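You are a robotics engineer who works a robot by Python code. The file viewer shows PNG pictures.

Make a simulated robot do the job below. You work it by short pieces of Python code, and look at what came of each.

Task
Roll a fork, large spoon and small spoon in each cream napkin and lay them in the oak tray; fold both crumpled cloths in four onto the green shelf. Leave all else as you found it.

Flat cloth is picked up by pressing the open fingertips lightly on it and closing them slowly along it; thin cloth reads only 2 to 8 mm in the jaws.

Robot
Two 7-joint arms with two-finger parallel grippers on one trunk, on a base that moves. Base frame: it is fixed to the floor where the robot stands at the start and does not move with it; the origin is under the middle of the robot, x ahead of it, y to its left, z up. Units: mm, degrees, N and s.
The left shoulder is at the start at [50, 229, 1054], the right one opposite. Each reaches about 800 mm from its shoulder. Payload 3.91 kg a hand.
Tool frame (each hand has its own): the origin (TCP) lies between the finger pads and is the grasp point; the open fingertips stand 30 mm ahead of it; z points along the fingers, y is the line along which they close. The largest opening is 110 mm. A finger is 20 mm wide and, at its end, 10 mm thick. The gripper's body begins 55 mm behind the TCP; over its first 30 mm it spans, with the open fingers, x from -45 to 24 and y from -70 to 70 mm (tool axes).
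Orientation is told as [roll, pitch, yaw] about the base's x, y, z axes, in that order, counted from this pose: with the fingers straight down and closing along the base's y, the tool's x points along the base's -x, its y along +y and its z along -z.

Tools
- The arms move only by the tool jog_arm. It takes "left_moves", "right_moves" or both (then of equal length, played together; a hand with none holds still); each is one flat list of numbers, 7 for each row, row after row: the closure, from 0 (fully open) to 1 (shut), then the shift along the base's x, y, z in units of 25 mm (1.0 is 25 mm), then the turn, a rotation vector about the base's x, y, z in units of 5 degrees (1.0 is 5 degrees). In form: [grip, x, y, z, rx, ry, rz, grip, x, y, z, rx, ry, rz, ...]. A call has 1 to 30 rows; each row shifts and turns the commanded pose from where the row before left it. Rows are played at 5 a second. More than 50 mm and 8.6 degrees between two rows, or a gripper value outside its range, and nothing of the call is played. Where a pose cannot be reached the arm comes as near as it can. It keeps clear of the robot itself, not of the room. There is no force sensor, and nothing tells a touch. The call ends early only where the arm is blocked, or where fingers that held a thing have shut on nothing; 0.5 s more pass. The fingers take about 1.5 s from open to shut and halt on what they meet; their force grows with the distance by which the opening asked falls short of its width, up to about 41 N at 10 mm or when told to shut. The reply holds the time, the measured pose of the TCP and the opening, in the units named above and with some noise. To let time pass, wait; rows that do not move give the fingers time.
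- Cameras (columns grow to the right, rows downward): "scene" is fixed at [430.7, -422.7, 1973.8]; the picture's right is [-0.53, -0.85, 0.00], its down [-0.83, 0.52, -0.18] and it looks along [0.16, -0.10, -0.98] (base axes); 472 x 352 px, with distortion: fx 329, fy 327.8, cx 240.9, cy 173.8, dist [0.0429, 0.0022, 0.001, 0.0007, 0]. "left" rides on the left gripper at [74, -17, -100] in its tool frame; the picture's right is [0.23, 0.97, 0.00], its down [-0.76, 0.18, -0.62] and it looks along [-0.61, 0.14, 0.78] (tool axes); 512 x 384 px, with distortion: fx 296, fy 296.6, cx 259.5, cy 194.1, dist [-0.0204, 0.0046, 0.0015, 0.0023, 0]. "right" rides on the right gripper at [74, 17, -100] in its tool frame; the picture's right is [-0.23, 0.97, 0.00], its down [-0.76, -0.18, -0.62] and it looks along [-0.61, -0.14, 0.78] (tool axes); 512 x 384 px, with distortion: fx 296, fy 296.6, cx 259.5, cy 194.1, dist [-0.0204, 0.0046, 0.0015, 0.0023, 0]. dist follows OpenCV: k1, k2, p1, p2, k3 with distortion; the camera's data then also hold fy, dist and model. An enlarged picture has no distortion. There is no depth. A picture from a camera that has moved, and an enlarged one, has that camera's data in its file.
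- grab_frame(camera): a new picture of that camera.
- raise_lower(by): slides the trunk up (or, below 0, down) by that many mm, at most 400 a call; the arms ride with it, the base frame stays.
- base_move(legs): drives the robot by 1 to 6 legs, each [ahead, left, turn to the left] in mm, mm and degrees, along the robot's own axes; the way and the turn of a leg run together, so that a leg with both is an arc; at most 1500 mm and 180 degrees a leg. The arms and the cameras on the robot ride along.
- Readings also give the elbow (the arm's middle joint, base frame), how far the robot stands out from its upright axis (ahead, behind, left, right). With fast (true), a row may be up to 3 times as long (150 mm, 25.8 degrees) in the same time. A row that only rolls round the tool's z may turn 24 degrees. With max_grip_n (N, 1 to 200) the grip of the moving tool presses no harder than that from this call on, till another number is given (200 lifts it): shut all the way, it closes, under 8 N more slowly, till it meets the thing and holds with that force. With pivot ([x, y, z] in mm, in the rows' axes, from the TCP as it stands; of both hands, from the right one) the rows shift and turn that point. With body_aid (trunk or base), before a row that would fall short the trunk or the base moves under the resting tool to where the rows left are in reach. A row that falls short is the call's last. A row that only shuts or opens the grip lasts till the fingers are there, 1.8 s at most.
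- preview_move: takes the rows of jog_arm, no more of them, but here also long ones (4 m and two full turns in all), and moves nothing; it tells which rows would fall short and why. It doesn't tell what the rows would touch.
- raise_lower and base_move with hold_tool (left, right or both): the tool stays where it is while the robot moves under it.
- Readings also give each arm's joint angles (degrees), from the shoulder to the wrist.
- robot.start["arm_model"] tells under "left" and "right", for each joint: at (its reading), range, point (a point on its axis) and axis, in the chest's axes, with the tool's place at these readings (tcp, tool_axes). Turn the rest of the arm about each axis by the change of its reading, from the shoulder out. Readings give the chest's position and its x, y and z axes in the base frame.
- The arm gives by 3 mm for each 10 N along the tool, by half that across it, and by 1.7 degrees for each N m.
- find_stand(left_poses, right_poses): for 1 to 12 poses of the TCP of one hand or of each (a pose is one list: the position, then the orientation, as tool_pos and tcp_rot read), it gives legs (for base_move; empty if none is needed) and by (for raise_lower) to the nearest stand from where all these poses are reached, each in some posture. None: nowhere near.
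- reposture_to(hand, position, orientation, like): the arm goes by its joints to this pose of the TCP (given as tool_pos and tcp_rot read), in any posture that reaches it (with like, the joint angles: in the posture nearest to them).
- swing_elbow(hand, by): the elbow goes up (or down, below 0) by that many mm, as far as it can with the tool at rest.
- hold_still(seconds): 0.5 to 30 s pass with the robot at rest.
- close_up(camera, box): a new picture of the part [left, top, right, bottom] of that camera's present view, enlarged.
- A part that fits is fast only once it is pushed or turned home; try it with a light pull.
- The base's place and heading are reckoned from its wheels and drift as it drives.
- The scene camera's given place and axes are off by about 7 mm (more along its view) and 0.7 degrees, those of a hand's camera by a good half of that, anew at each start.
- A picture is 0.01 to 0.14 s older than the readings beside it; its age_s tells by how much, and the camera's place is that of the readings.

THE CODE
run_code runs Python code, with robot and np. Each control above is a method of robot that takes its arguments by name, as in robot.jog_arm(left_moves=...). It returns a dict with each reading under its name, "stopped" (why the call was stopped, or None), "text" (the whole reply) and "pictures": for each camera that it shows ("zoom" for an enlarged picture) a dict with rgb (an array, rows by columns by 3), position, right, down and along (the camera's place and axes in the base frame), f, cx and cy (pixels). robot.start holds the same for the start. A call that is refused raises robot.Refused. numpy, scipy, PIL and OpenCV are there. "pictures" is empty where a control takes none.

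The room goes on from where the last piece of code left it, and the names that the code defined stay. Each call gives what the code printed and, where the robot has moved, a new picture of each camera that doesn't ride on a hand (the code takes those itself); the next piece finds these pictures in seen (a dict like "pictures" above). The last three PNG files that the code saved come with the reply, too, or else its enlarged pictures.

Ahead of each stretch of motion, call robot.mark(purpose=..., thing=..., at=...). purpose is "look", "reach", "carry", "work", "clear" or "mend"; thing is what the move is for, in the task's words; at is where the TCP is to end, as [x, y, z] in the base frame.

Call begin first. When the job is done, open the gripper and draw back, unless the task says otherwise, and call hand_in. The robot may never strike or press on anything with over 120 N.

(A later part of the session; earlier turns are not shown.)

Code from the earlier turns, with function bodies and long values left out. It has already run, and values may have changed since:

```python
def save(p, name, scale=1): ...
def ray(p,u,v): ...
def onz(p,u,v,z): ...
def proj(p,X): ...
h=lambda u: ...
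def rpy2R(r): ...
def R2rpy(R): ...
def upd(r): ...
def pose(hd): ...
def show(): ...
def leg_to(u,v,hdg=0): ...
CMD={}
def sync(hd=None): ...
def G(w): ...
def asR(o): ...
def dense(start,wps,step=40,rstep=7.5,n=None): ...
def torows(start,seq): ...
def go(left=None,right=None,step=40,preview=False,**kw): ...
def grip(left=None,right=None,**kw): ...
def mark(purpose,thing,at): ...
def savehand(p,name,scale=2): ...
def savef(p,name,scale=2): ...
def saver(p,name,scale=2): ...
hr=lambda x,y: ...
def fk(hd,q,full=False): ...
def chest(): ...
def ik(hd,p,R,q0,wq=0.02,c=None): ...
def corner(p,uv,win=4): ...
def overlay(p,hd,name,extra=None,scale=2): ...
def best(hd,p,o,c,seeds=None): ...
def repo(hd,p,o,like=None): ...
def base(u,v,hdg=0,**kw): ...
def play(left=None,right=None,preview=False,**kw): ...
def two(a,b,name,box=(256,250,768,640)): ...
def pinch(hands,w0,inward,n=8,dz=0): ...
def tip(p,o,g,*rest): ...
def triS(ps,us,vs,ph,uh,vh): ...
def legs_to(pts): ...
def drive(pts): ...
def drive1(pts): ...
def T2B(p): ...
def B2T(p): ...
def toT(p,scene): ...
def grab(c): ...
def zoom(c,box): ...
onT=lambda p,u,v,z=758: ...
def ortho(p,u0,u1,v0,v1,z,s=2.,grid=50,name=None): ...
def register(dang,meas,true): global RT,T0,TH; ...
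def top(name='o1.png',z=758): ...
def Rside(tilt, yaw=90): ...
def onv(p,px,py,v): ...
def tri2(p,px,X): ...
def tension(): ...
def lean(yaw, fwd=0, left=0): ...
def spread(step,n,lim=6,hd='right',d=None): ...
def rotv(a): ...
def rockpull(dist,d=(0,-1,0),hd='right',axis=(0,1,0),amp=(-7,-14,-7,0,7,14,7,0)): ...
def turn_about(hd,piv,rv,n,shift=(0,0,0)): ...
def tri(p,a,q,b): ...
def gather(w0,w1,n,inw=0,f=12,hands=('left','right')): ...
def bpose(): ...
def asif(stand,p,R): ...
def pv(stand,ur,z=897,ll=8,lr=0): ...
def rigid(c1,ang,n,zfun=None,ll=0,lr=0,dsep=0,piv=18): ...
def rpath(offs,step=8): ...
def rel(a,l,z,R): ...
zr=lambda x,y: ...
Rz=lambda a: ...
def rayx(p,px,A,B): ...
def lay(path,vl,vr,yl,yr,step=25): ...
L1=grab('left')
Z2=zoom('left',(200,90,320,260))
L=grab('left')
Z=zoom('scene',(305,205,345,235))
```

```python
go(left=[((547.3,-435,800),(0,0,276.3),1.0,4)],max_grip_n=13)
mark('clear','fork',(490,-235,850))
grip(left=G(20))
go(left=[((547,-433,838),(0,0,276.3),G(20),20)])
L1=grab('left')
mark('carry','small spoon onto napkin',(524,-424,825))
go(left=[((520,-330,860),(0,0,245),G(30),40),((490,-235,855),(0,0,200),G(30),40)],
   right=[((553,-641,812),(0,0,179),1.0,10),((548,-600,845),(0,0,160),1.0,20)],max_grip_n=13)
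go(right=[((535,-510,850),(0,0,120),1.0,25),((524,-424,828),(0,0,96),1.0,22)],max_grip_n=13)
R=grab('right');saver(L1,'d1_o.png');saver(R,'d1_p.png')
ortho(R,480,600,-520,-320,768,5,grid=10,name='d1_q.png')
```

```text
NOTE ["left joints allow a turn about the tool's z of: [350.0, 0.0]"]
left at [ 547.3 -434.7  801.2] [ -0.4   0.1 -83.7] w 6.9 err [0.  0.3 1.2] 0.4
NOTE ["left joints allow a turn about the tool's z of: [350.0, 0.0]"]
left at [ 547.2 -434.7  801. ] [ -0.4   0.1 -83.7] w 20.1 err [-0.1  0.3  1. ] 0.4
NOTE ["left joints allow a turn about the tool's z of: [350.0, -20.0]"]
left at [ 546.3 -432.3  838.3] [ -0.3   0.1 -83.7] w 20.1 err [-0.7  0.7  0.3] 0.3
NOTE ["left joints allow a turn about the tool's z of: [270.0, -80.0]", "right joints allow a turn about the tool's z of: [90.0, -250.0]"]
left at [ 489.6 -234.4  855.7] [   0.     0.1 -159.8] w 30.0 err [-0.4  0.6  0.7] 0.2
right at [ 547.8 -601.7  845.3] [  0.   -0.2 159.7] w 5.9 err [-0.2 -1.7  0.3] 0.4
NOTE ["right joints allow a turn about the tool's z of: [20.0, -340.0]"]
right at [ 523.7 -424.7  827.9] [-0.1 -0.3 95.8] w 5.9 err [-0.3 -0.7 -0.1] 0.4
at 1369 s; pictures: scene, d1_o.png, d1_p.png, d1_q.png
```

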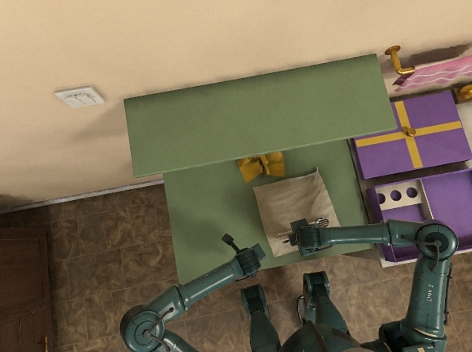

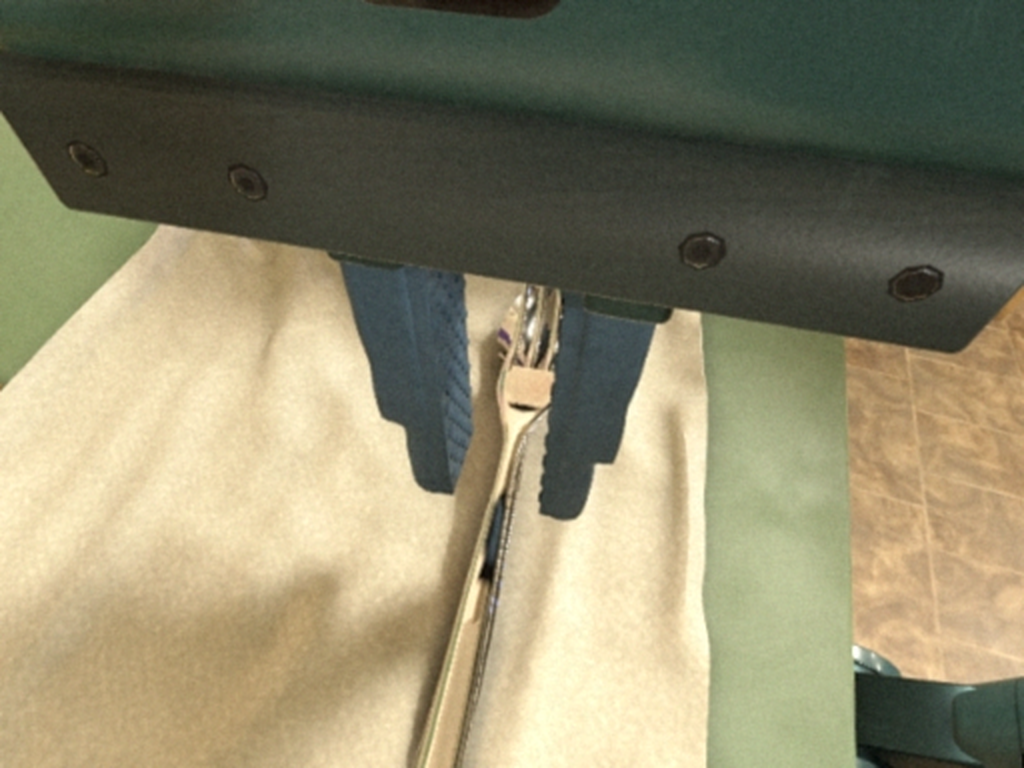

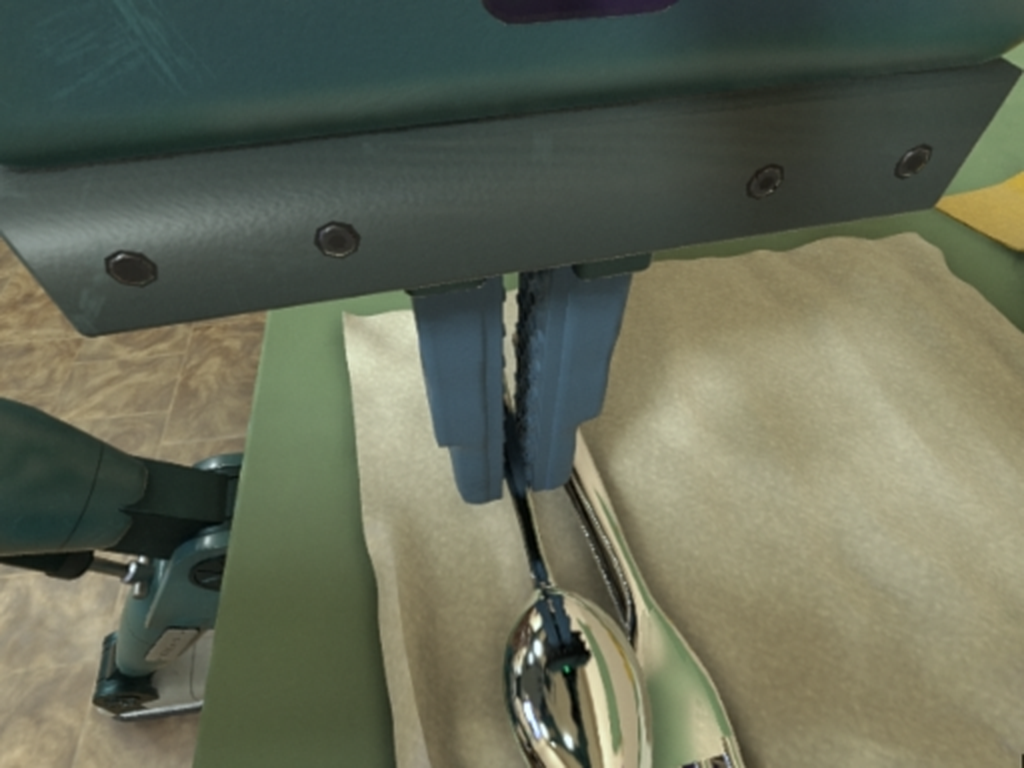

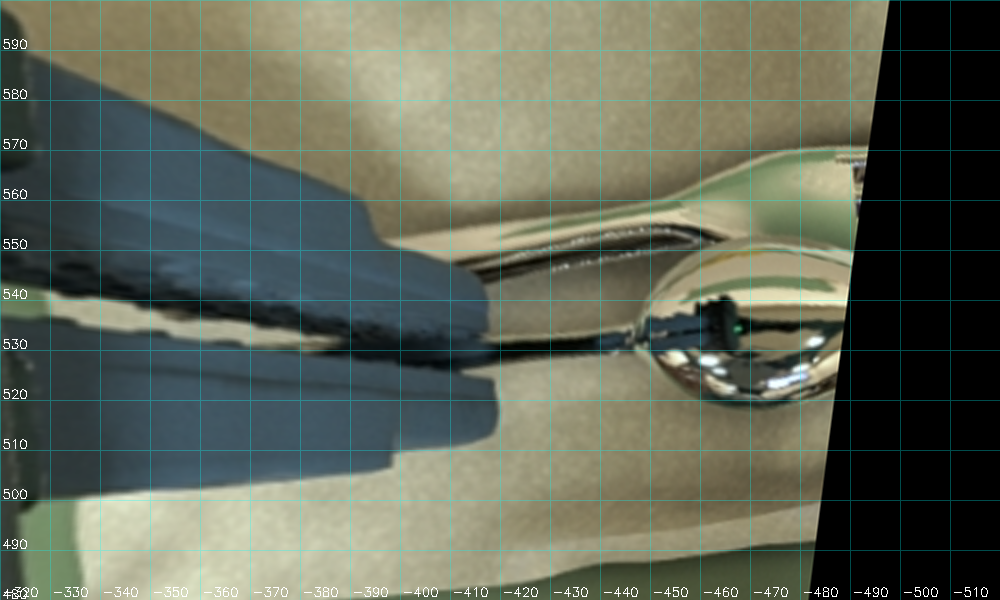

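```python
go(right=[((526,-426,803),(0,0,96),1.0,12),((526,-426,794),(0,0,96),1.0,5)],max_grip_n=13)
mark('clear','small spoon',(526,-426,835))
grip(right=G(13))
go(right=[((525,-427,835),(0,0,96),G(13),15)])
mark('reach','near corners of napkin',(505,-565,835))
go(right=[((515,-500,850),(0,0,140),G(30),30),((506,-566,838),(0,0,186),G(30),25)],
   left=[((486,-290,850),(0,0,192),G(30),30),((482,-345,836),(0,0,186),G(30),25)])
L=grab('left');R=grab('right')
ortho(L,430,570,-420,-280,761,5,grid=10,name='d1_r.png')
ortho(R,450,590,-640,-490,761,5,grid=10,name='d1_s.png')
saver(R,'d1_t.png')
```

```text
NOTE ["right joints allow a turn about the tool's z of: [20.0, -340.0]"]
right at [ 525.8 -427.   794.3] [ 0.   0.  95.9] w 5.9 err [-0.2 -1.   0.3] 0.1
NOTE ["right joints allow a turn about the tool's z of: [20.0, -340.0]"]
right at [ 525.9 -427.   794.3] [ 0.   0.1 95.9] w 13.2 err [-0.1 -1.   0.3] 0.1
NOTE ["right joints allow a turn about the tool's z of: [20.0, -340.0]"]
right at [ 525.2 -428.   835. ] [ 0.1  0.  95.9] w 13.2 err [ 0.2 -1.  -0. ] 0.1
NOTE ["left joints allow a turn about the tool's z of: [260.0, -110.0]", "right joints allow a turn about the tool's z of: [110.0, -230.0]"]
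left at [ 481.6 -344.2  837. ] [  -0.4    0.  -173.9] w 30.0 err [-0.4  0.8  1. ] 0.4
right at [ 505.3 -567.3  838.2] [  -0.2   -0.1 -173.9] w 30.0 err [-0.7 -1.3  0.2] 0.2
at 1374 s; pictures: scene, d1_r.png, d1_s.png, d1_t.png
```

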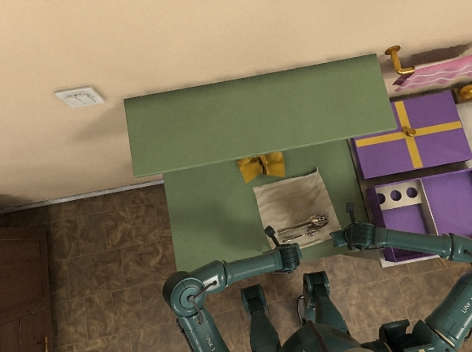

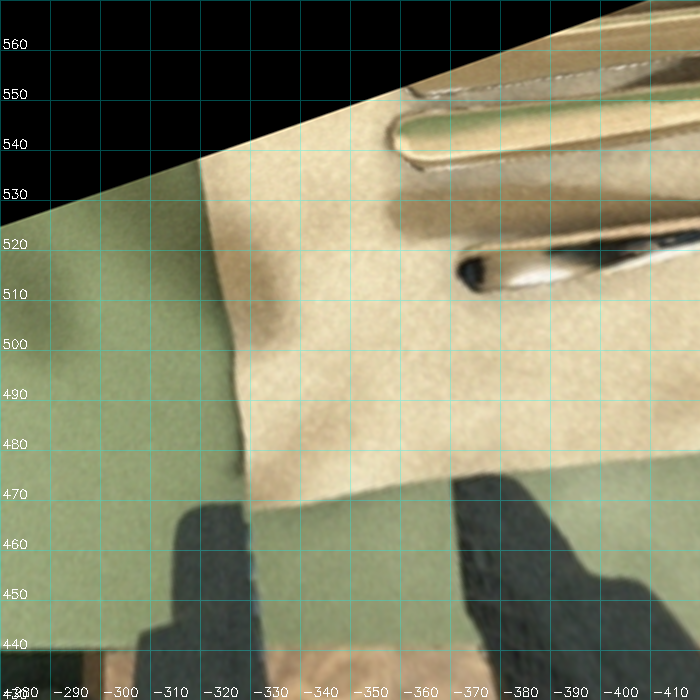

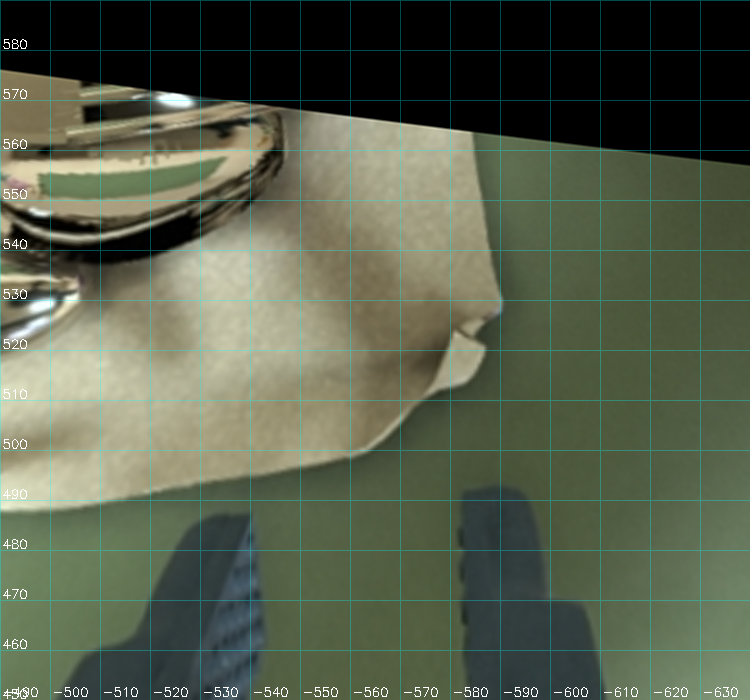

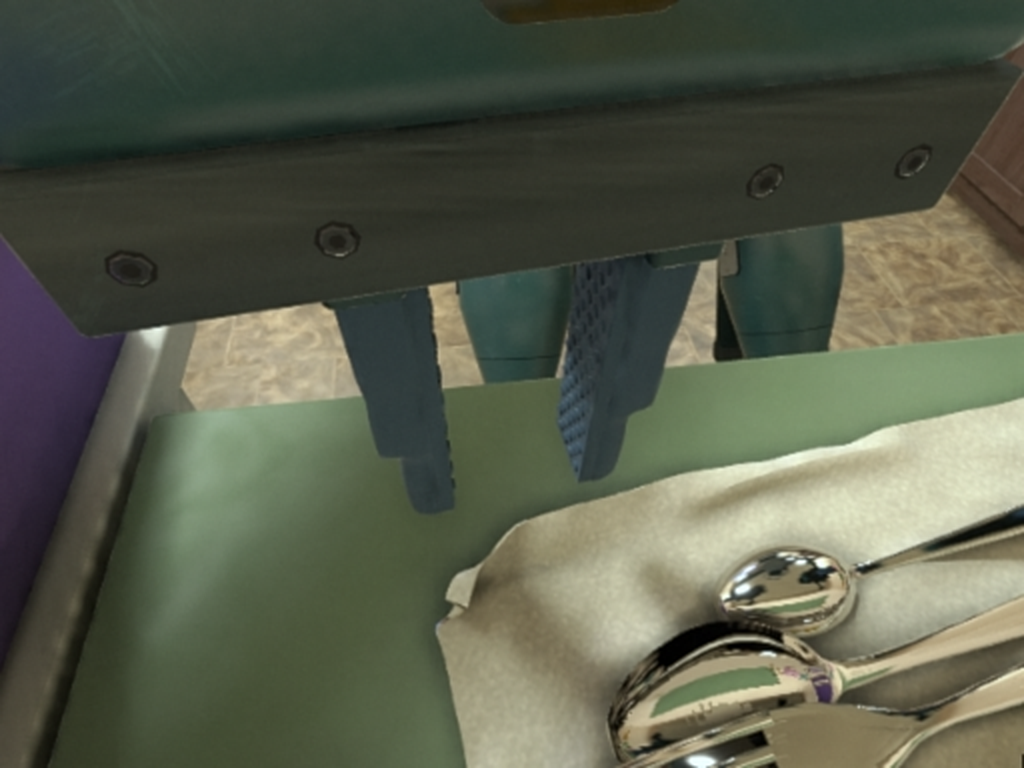

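```python
Z=zoom('scene',(255,190,345,260))
ortho(Z,450,640,-620,-300,765,3.2,grid=20,name='d1_u.png')
saver(L,'d1_v.png')
```

```text
at 1374 s; pictures: d1_u.png, d1_v.png
```

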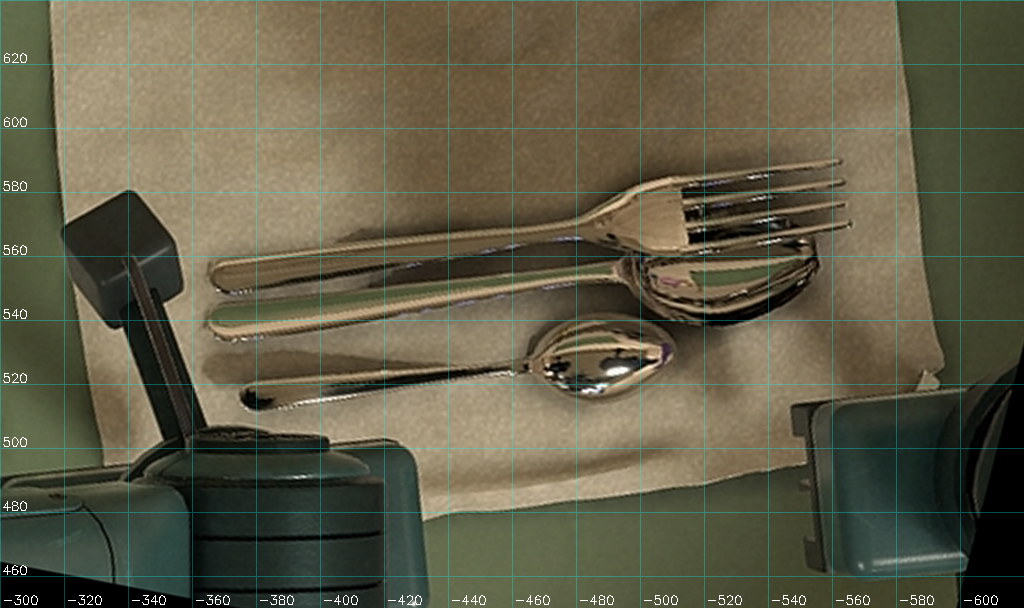

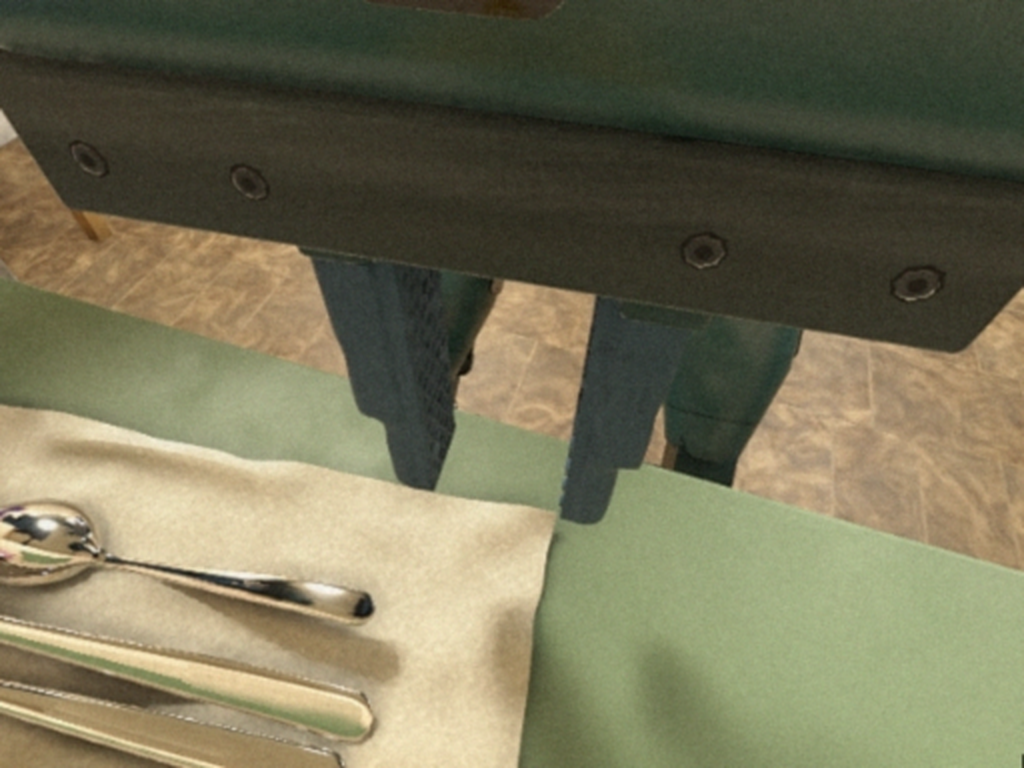

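```python
mark('mend','fork back from the napkin end',(586,-574,797))
go(right=[((560,-592,830),(0,0,186),G(30),30),((586,-596,808),(0,0,186),G(30),20)])
R2=grab('right');saver(R2,'d1_w.png')
ortho(R2,520,640,-620,-480,775,5,grid=10,name='d1_x.png')
Z=zoom('scene',(295,200,340,235))
```

```text
NOTE ["right joints allow a turn about the tool's z of: [120.0, -220.0]"]
right at [ 586.1 -597.5  808. ] [  -0.2   -0.2 -174.1] w 30.0 err [ 0.1 -1.5 -0. ] 0.3
at 1376 s; pictures: scene, d1_w.png, d1_x.png
```

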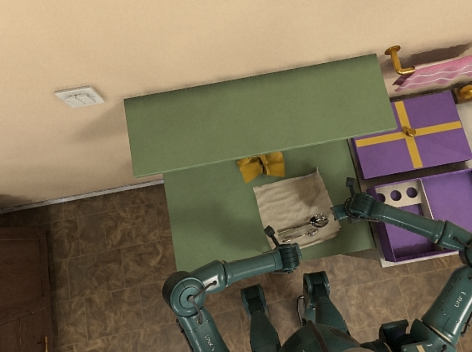

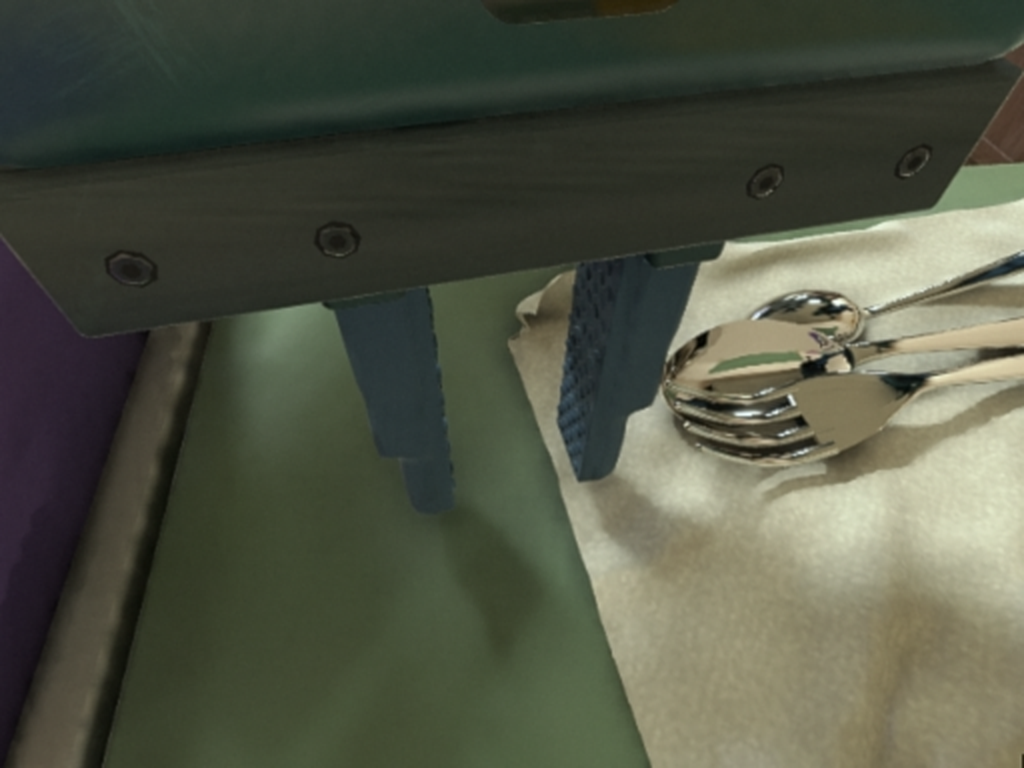

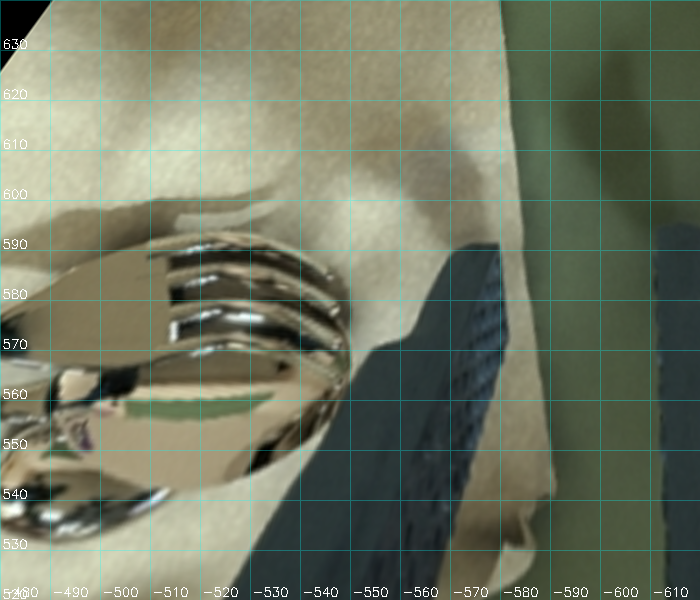

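```python
def pinch2(hands,w0,sh={},n=5,f=25):
    seq={}
    for hd in hands:
        p,R_,g=CMD[hd]
        d=np.array(sh.get(hd,(0,0,0)),float)
        w=w0[hd] if isinstance(w0,dict) else w0
        seq[hd]=[(p+d*(i+1)/n,R_,G(w*(1-(i+1)/n))) for i in range(n)]+[(p+d,R_,1.0)]
    try:
        play(**seq,max_grip_n=f)
    except Exception as e:
        print('EXC',e)
print(tri(R,hr(455,608),R2,hr(524,322)))
mark('reach','near corners of napkin',(510,-574,791))
go(right=[((560,-592,822),(0,0,186),G(28),25),((512,-575,815),(0,0,186),G(28),25),((510,-574,791.3),(0,0,186),G(28),12)],
   left=[((481,-346,825),(0,0,186),G(26),25),((480,-347,812),(0,0,186),G(26),25),((480,-347,788.3),(0,0,186),G(26),12)])
L=grab('left');R=grab('right');two(L,R,'d1_y.png')
```

```text
(array([ 525., -584.,  766.]), np.float64(0.9))
NOTE ["left joints allow a turn about the tool's z of: [270.0, -90.0]", "right joints allow a turn about the tool's z of: [100.0, -230.0]"]
left at [ 479.7 -346.2  789.9] [  -0.3    0.1 -173.8] w 26.1 err [-0.3  0.8  1.6] 0.4
right at [ 509.9 -575.1  792. ] [  -0.1   -0.1 -174. ] w 30.0 err [-0.1 -1.1  0.7] 0.1
at 1378 s; pictures: scene, d1_y.png
```

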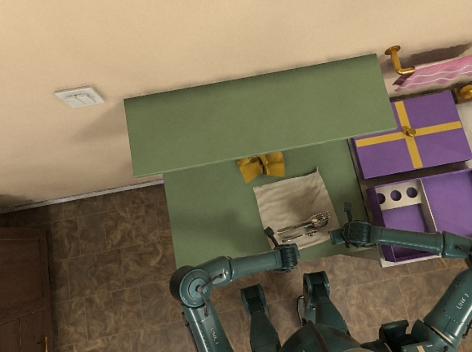

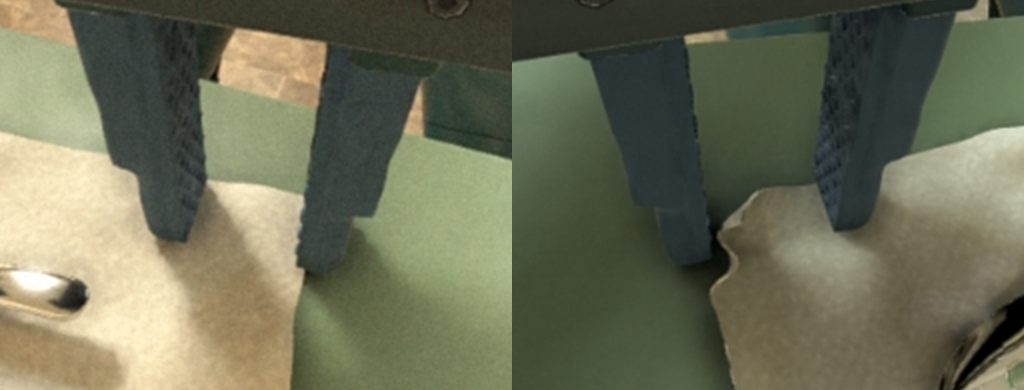

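```python
mark('work','roll napkin round the cutlery',(625,-330,812))
pinch2(['left','right'],{'left':26,'right':30},{'left':(0.5,-5,0),'right':(-0.6,6,0)},n=5)
L=grab('left');R=grab('right');two(L,R,'d1_z.png')
```

```text
NOTE ["left joints allow a turn about the tool's z of: [270.0, -90.0]", "right joints allow a turn about the tool's z of: [100.0, -230.0]"]
left at [ 479.1 -350.8  789.7] [  -0.2    0.2 -173.8] w 1.7 err [-1.4  1.2  1.4] 0.3
right at [ 508.8 -569.   792.1] [   0.    0. -174.] w 1.7 err [-0.6 -1.   0.8] 0.0
at 1379 s; pictures: scene, d1_z.png
```

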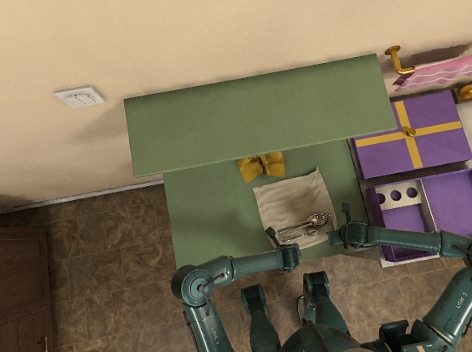

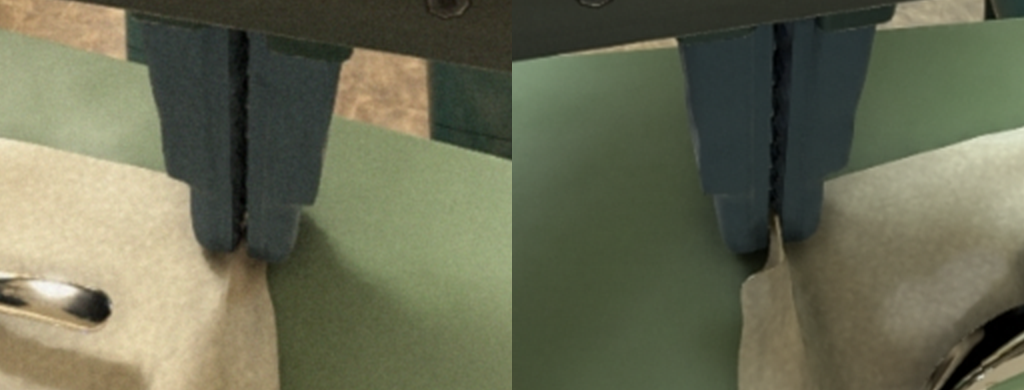

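```python
from scipy.spatial.transform import Rotation as Rot
def arcpath(path,ang,out=0,step=10,hands=('left','right'),base_=None):
    # path: (s,h,pitch) of fingertips relative to base_ tips; returns dict for play
    d=np.array([np.cos(np.radians(ang)),np.sin(np.radians(ang)),0]); a=np.array([-d[1],d[0],0])
    P=np.array(path,float)
    seg=np.r_[0,np.cumsum(np.maximum(np.linalg.norm(np.diff(P[:,:2],axis=0),axis=1),np.abs(np.diff(P[:,2]))*step/7))]
    n=int(np.ceil(seg[-1]/step)); t=np.linspace(0,seg[-1],n+1)[1:]
    Q=np.c_[[np.interp(t,seg,P[:,i]) for i in range(P.shape[1])]].T
    res={}
    for hd in hands:
        t0,R0=base_[hd]; sg=1 if hd=='left' else -1
        res[hd]=[]
        for q in Q:
            R_=Rot.from_rotvec(a*np.radians(q[2])).as_matrix()@R0
            o=q[3] if len(q)>3 else 0
            tp=t0+d*q[0]+np.array([0,0,q[1]])+a*sg*o
            res[hd].append((tp-R_[:,2]*30,R_,1.0))
    return res
def tips0(hands=('left','right')):
    return {hd:(CMD[hd][0]+CMD[hd][1][:,2]*30,CMD[hd][1].copy()) for hd in hands}
B0=tips0(); print(B0['left'][0],B0['right'][0])
seq=arcpath([(0,0,0,0),(4,10,0,0),(16,24,4,1),(40,44,12,2),(70,58,20,3),(100,55,28,4)],6.5,base_=B0,step=9)
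play(**seq)
Z=zoom('scene',(255,180,345,250))
ortho(Z,450,700,-620,-300,770,3,grid=20,name='d2_a.png')
L=grab('left');R=grab('right');two(L,R,'d2_b.png',box=(0,200,1024,768))
```

```text
[ 480.5 -352.   758.3] [ 509.4 -568.   761.3]
NOTE ["left joints allow a turn about the tool's z of: [230.0, -130.0]", "right joints allow a turn about the tool's z of: [150.0, -210.0]"]
left at [ 592.2 -335.9  840.7] [   0.5  -28.  -174.1] w 1.7 err [-1.2 -0.8  0.9] 0.2
right at [ 622.4 -557.9  843.2] [  -0.2  -28.3 -173.9] w 1.7 err [-0.8  1.1  0.4] 0.5
at 1383 s; pictures: scene, d2_a.png
```

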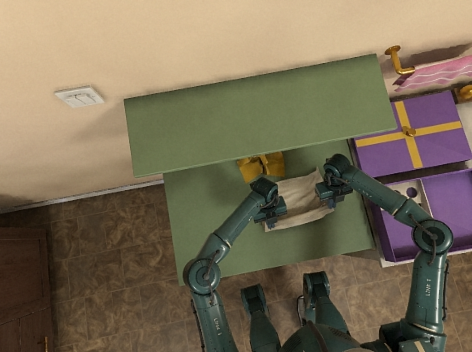

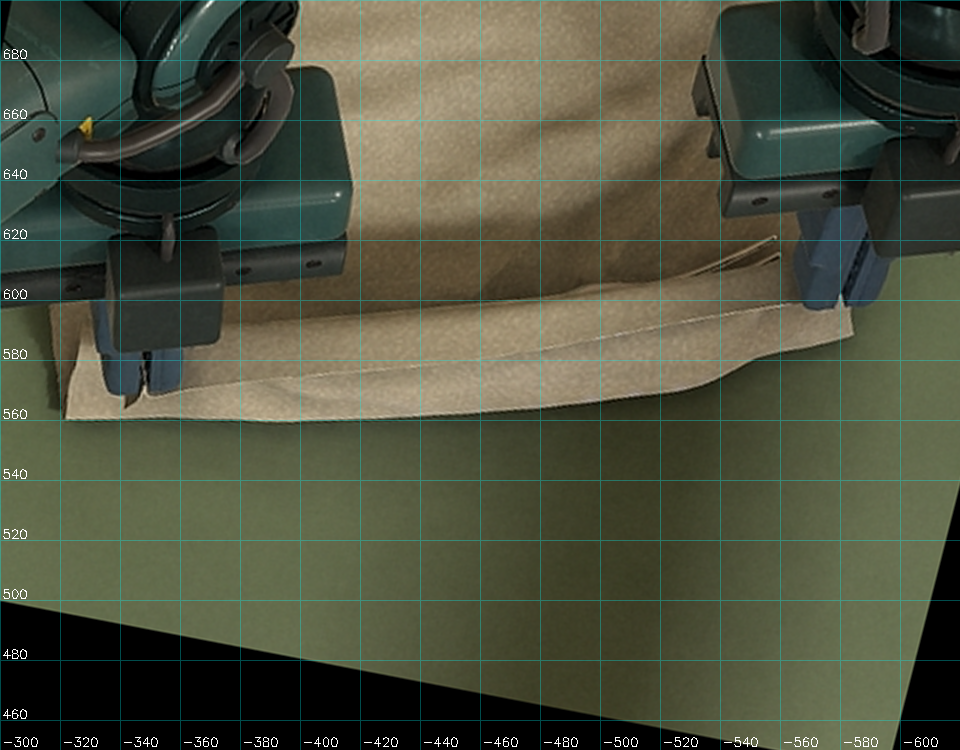

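View d2_b.png

```text
The path d2_b.png is not an absolute path, it should start with `/`. Maybe you meant /d2_b.png?
```

```python
saver(L,'d2_c.png');saver(R,'d2_d.png')
```

```text
at 1383 s; pictures: d2_c.png, d2_d.png
```

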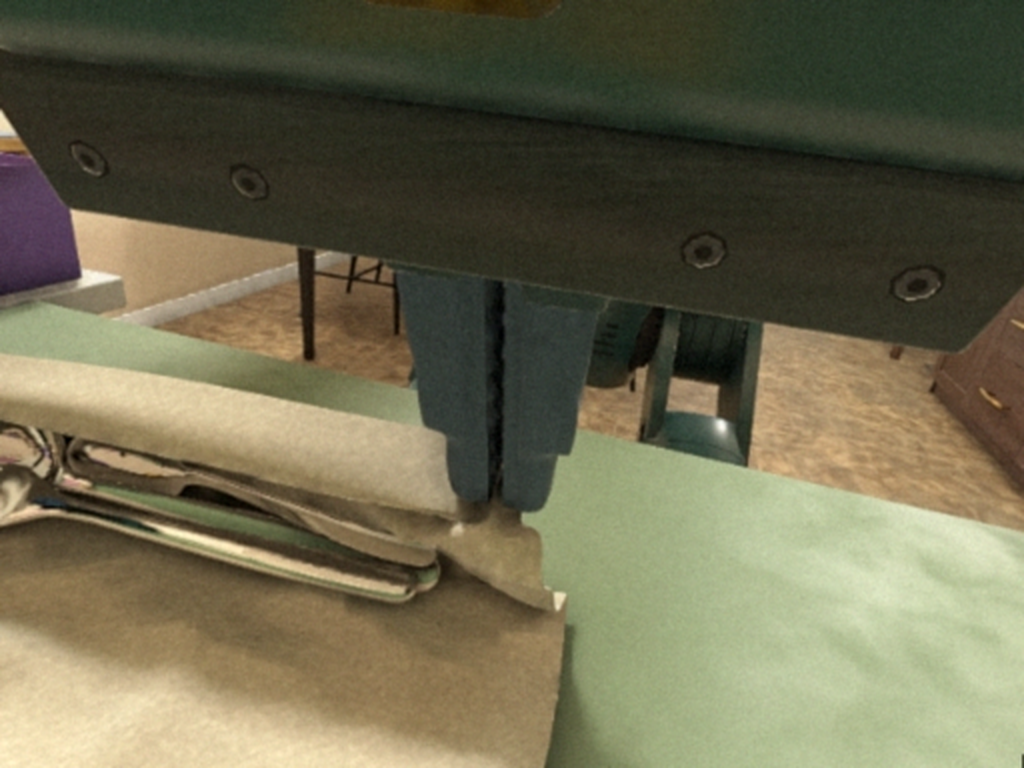

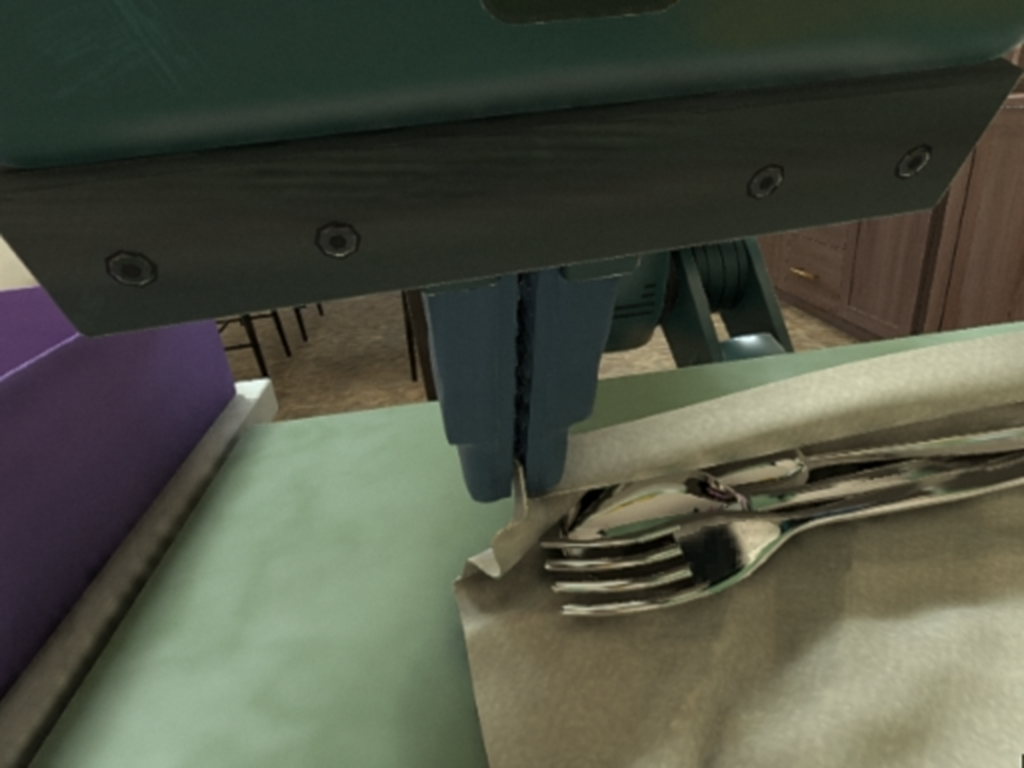

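```python
seq=arcpath([(100,55,28,4),(125,44,33,5),(143,28,36,5),(152,14,37,5)],6.5,base_=B0,step=8)
play(**seq)
Z=zoom('scene',(255,180,345,250))
ortho(Z,500,750,-620,-300,770,3,grid=20,name='d2_e.png')
L=grab('left');R=grab('right');saver(L,'d2_f.png');saver(R,'d2_g.png')
```

```text
Traceback (most recent call last):
  File "code356", line 2, in <module>
    play(**seq)
    ~~~~^^^^^^^
  File "code36", line 10, in play
    if 'every row' not in r['text'] and not force: raise RuntimeError('not played: '+r['text'])
                                                   ^^^^^^^^^^^^^^^^^^^^^^^^^^^^^^^^^^^^^^^^^^^^
RuntimeError: not played: left hand would fall short: row 9 (row 9: joint 6 at its end (1 is at the shoulder); short by 7.0 mm and 0.0 degrees; the last pose is in reach with the trunk moved by -50.0 mm; with body_aid the robot looks for a place from which the rows are in reach)
right hand would fall short: row 9 (row 9: joint 3, 6 at its end (1 is at the shoulder); short by 9.0 mm and 1.0 degrees; no clear posture reaches the last pose from here; it does with the base 100.0 mm ahead and 0.0 to the left; it does with the tool turned by [9.0, -26.0, -13.0] degrees about the base axes; with body_aid the robot looks for a place from which the rows are in reach)
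at 1383 s; pictures: scene
```

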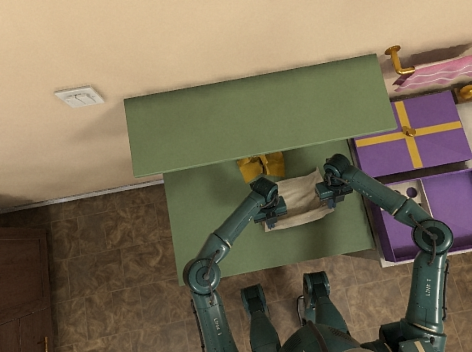

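```python
seq=arcpath([(100,55,28,4),(125,44,28,5),(143,28,27,5),(152,14,26,5)],6.5,base_=B0,step=8)
play(**seq)
Z=zoom('scene',(255,180,345,250))
ortho(Z,500,750,-620,-300,770,3,grid=20,name='d2_e.png')
L=grab('left');R=grab('right');saver(L,'d2_f.png');saver(R,'d2_g.png')
```

```text
NOTE ["left joints allow a turn about the tool's z of: [210.0, -140.0]", "right joints allow a turn about the tool's z of: [160.0, -190.0]"]
left at [ 642.9 -329.3  801.1] [   0.5  -26.3 -174. ] w 1.7 err [-1.1 -0.9  1.8] 0.4
right at [ 672.7 -552.3  803.1] [  -0.5  -26.2 -173.7] w 1.7 err [-1.3  2.   0.8] 0.7
at 1386 s; pictures: scene, d2_e.png, d2_f.png, d2_g.png
```

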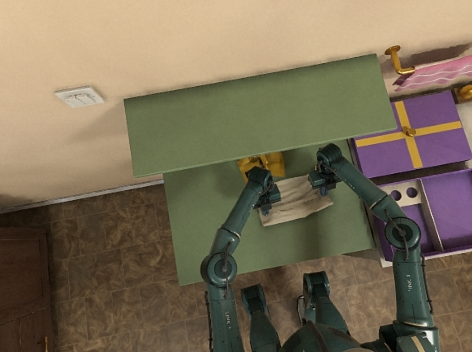

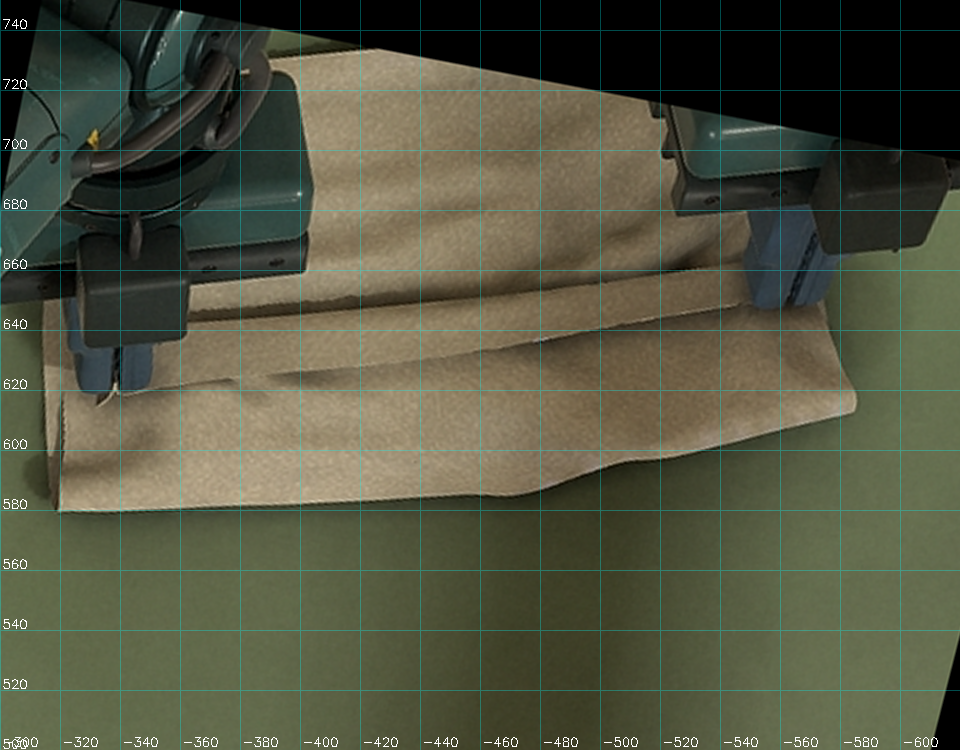

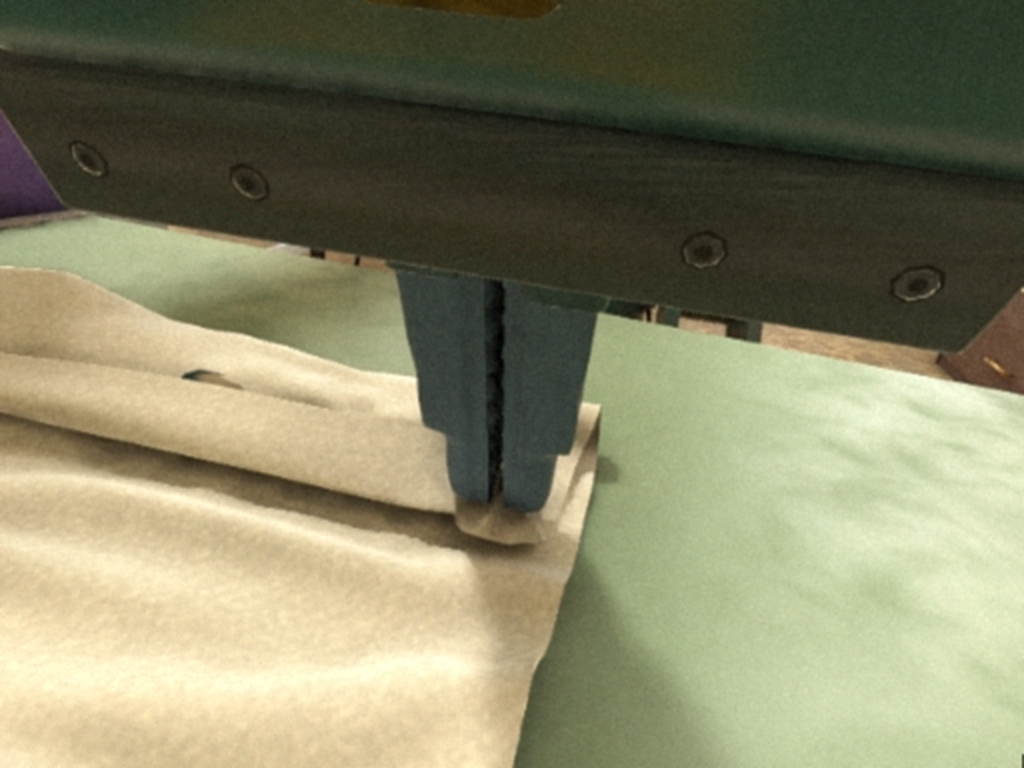

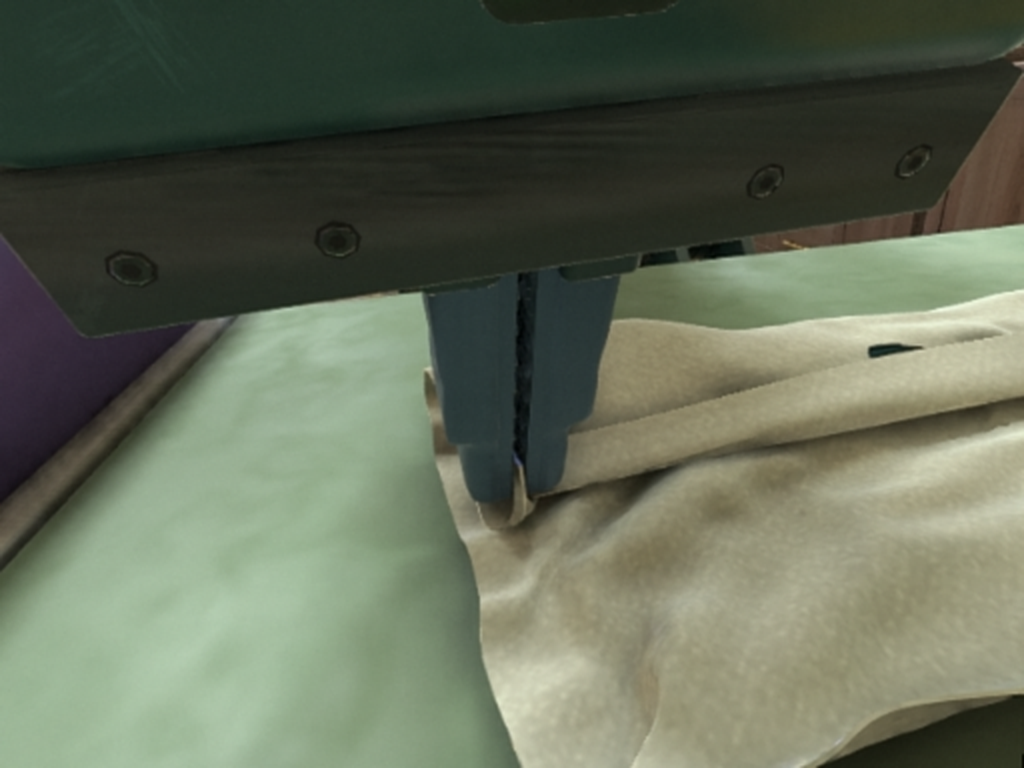

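```python
Za=zoom('left',(350,160,470,250)); saver(Za,'d2_h.png',2)
Zb=zoom('right',(20,170,120,245)); saver(Zb,'d2_i.png',2)
Z=zoom('scene',(285,195,325,225)); ortho(Z,580,680,-560,-420,775,6,grid=20,name='d2_j.png')
print(tri(L,hr(205,375),R,hr(890,349)))
```

```text
(array([ 625., -426.,  775.]), np.float64(2.3))
at 1386 s; pictures: d2_h.png, d2_i.png, d2_j.png
```

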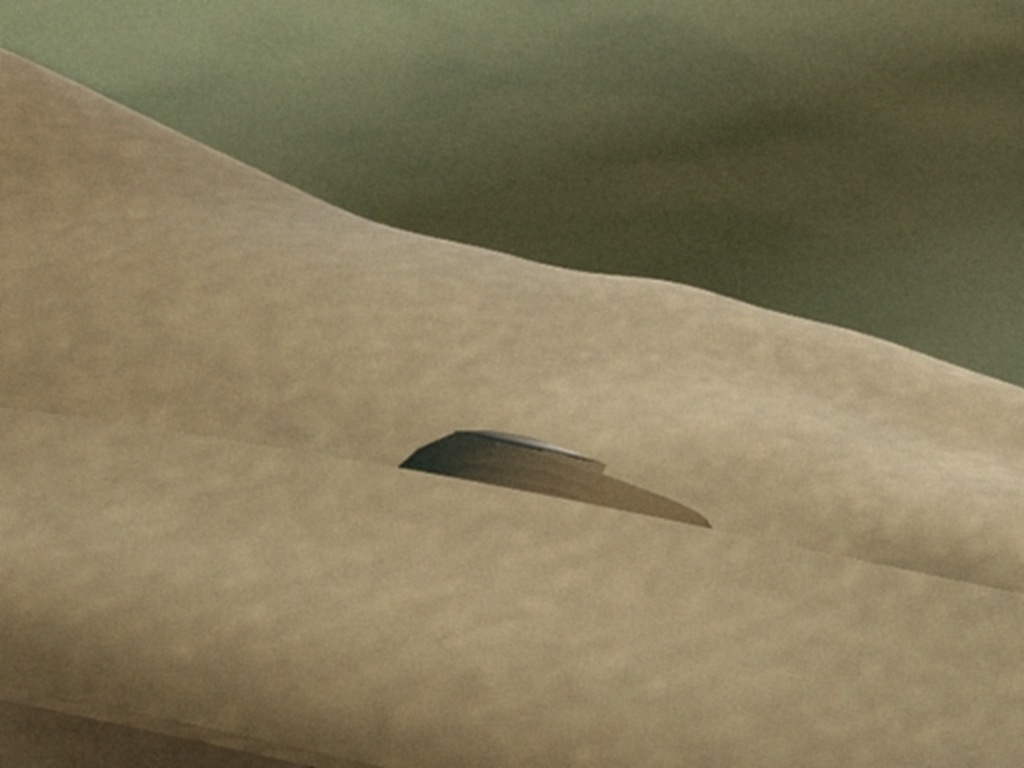

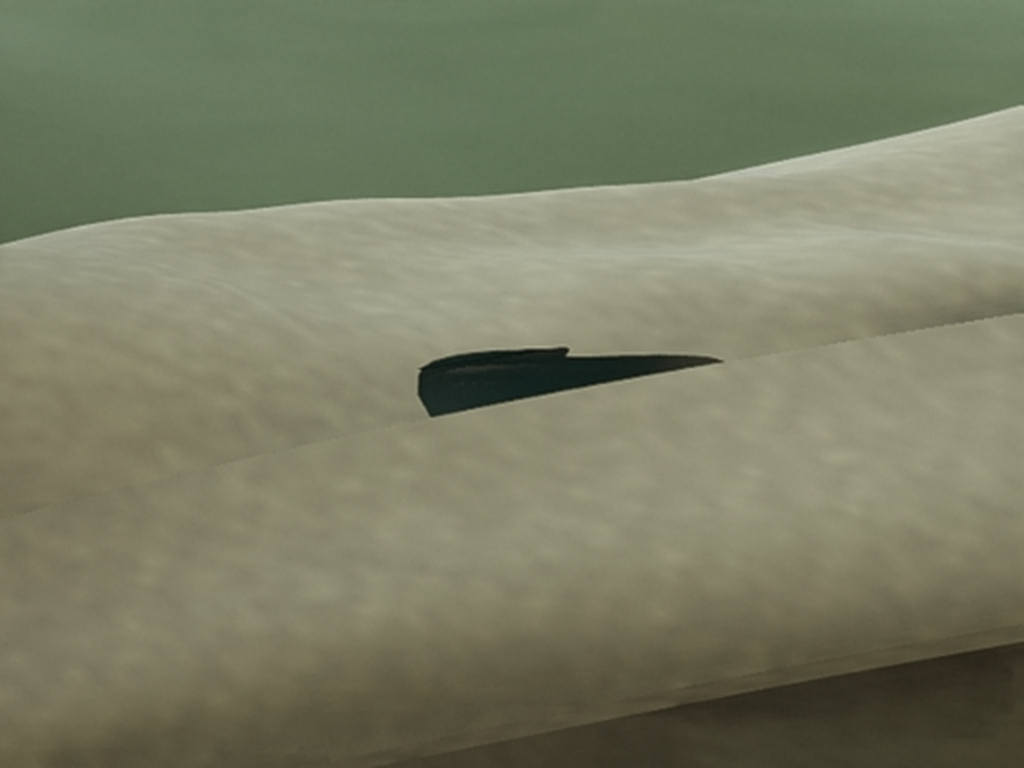

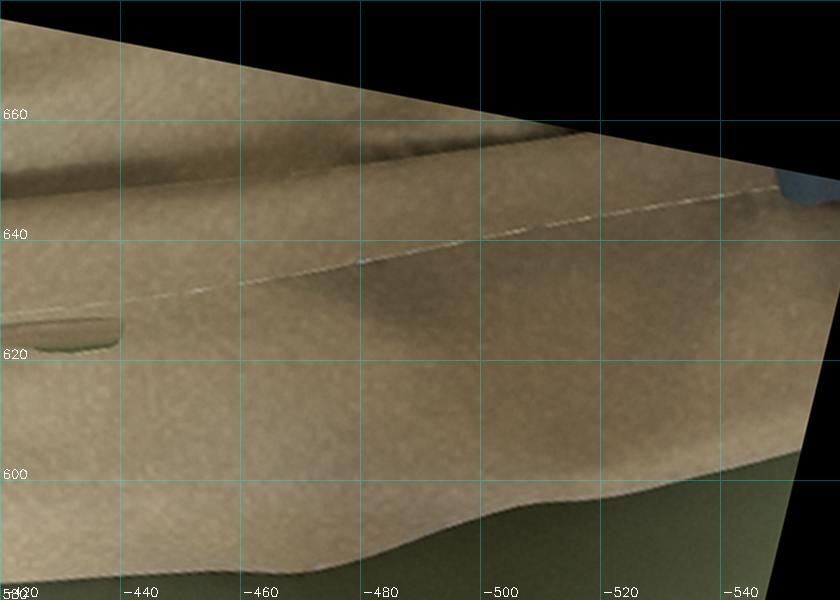

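```python
mark('clear','napkin flap',(650,-330,835))
grip(left=G(18),right=G(18))
mark('reach','far corners of napkin',(716,-328,825))
go(left=[((652,-329,828),lean(186,-20),G(20),15),((690,-328,840),lean(186,0),G(28),25),((706,-328,830),lean(186,12),G(28),25)],
   right=[((682,-553,830),lean(186,-20),G(20),15),((708,-556,850),lean(186,0),G(28),25),((722,-556,846),lean(186,12),G(28),25)])
L=grab('left');R=grab('right');saver(L,'d2_k.png');saver(R,'d2_l.png')
Z=zoom('scene',(245,160,345,235))
ortho(Z,540,800,-620,-280,765,3,grid=20,name='d2_m.png')
```

```text
NOTE ["left joints allow a turn about the tool's z of: [210.0, -140.0]", "right joints allow a turn about the tool's z of: [160.0, -190.0]"]
left at [ 643.4 -327.   799.5] [  -0.1  -26.2 -173.7] w 17.8 err [-0.7  1.3  0.2] 0.4
right at [ 673.7 -555.6  803.3] [   0.2  -25.9 -174. ] w 17.8 err [-0.3 -1.4  1. ] 0.1
NOTE ["left joints allow a turn about the tool's z of: [230.0, -120.0]", "right joints allow a turn about the tool's z of: [140.0, -210.0]"]
left at [ 705.  -326.9  830.6] [   1.3   12.  -173.8] w 27.7 err [-1.   1.1  0.6] 0.1
right at [ 722.  -557.6  846.5] [   1.5   11.8 -174.1] w 27.7 err [ 0.  -1.6  0.5] 0.4
at 1389 s; pictures: scene, d2_k.png, d2_l.png, d2_m.png
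```

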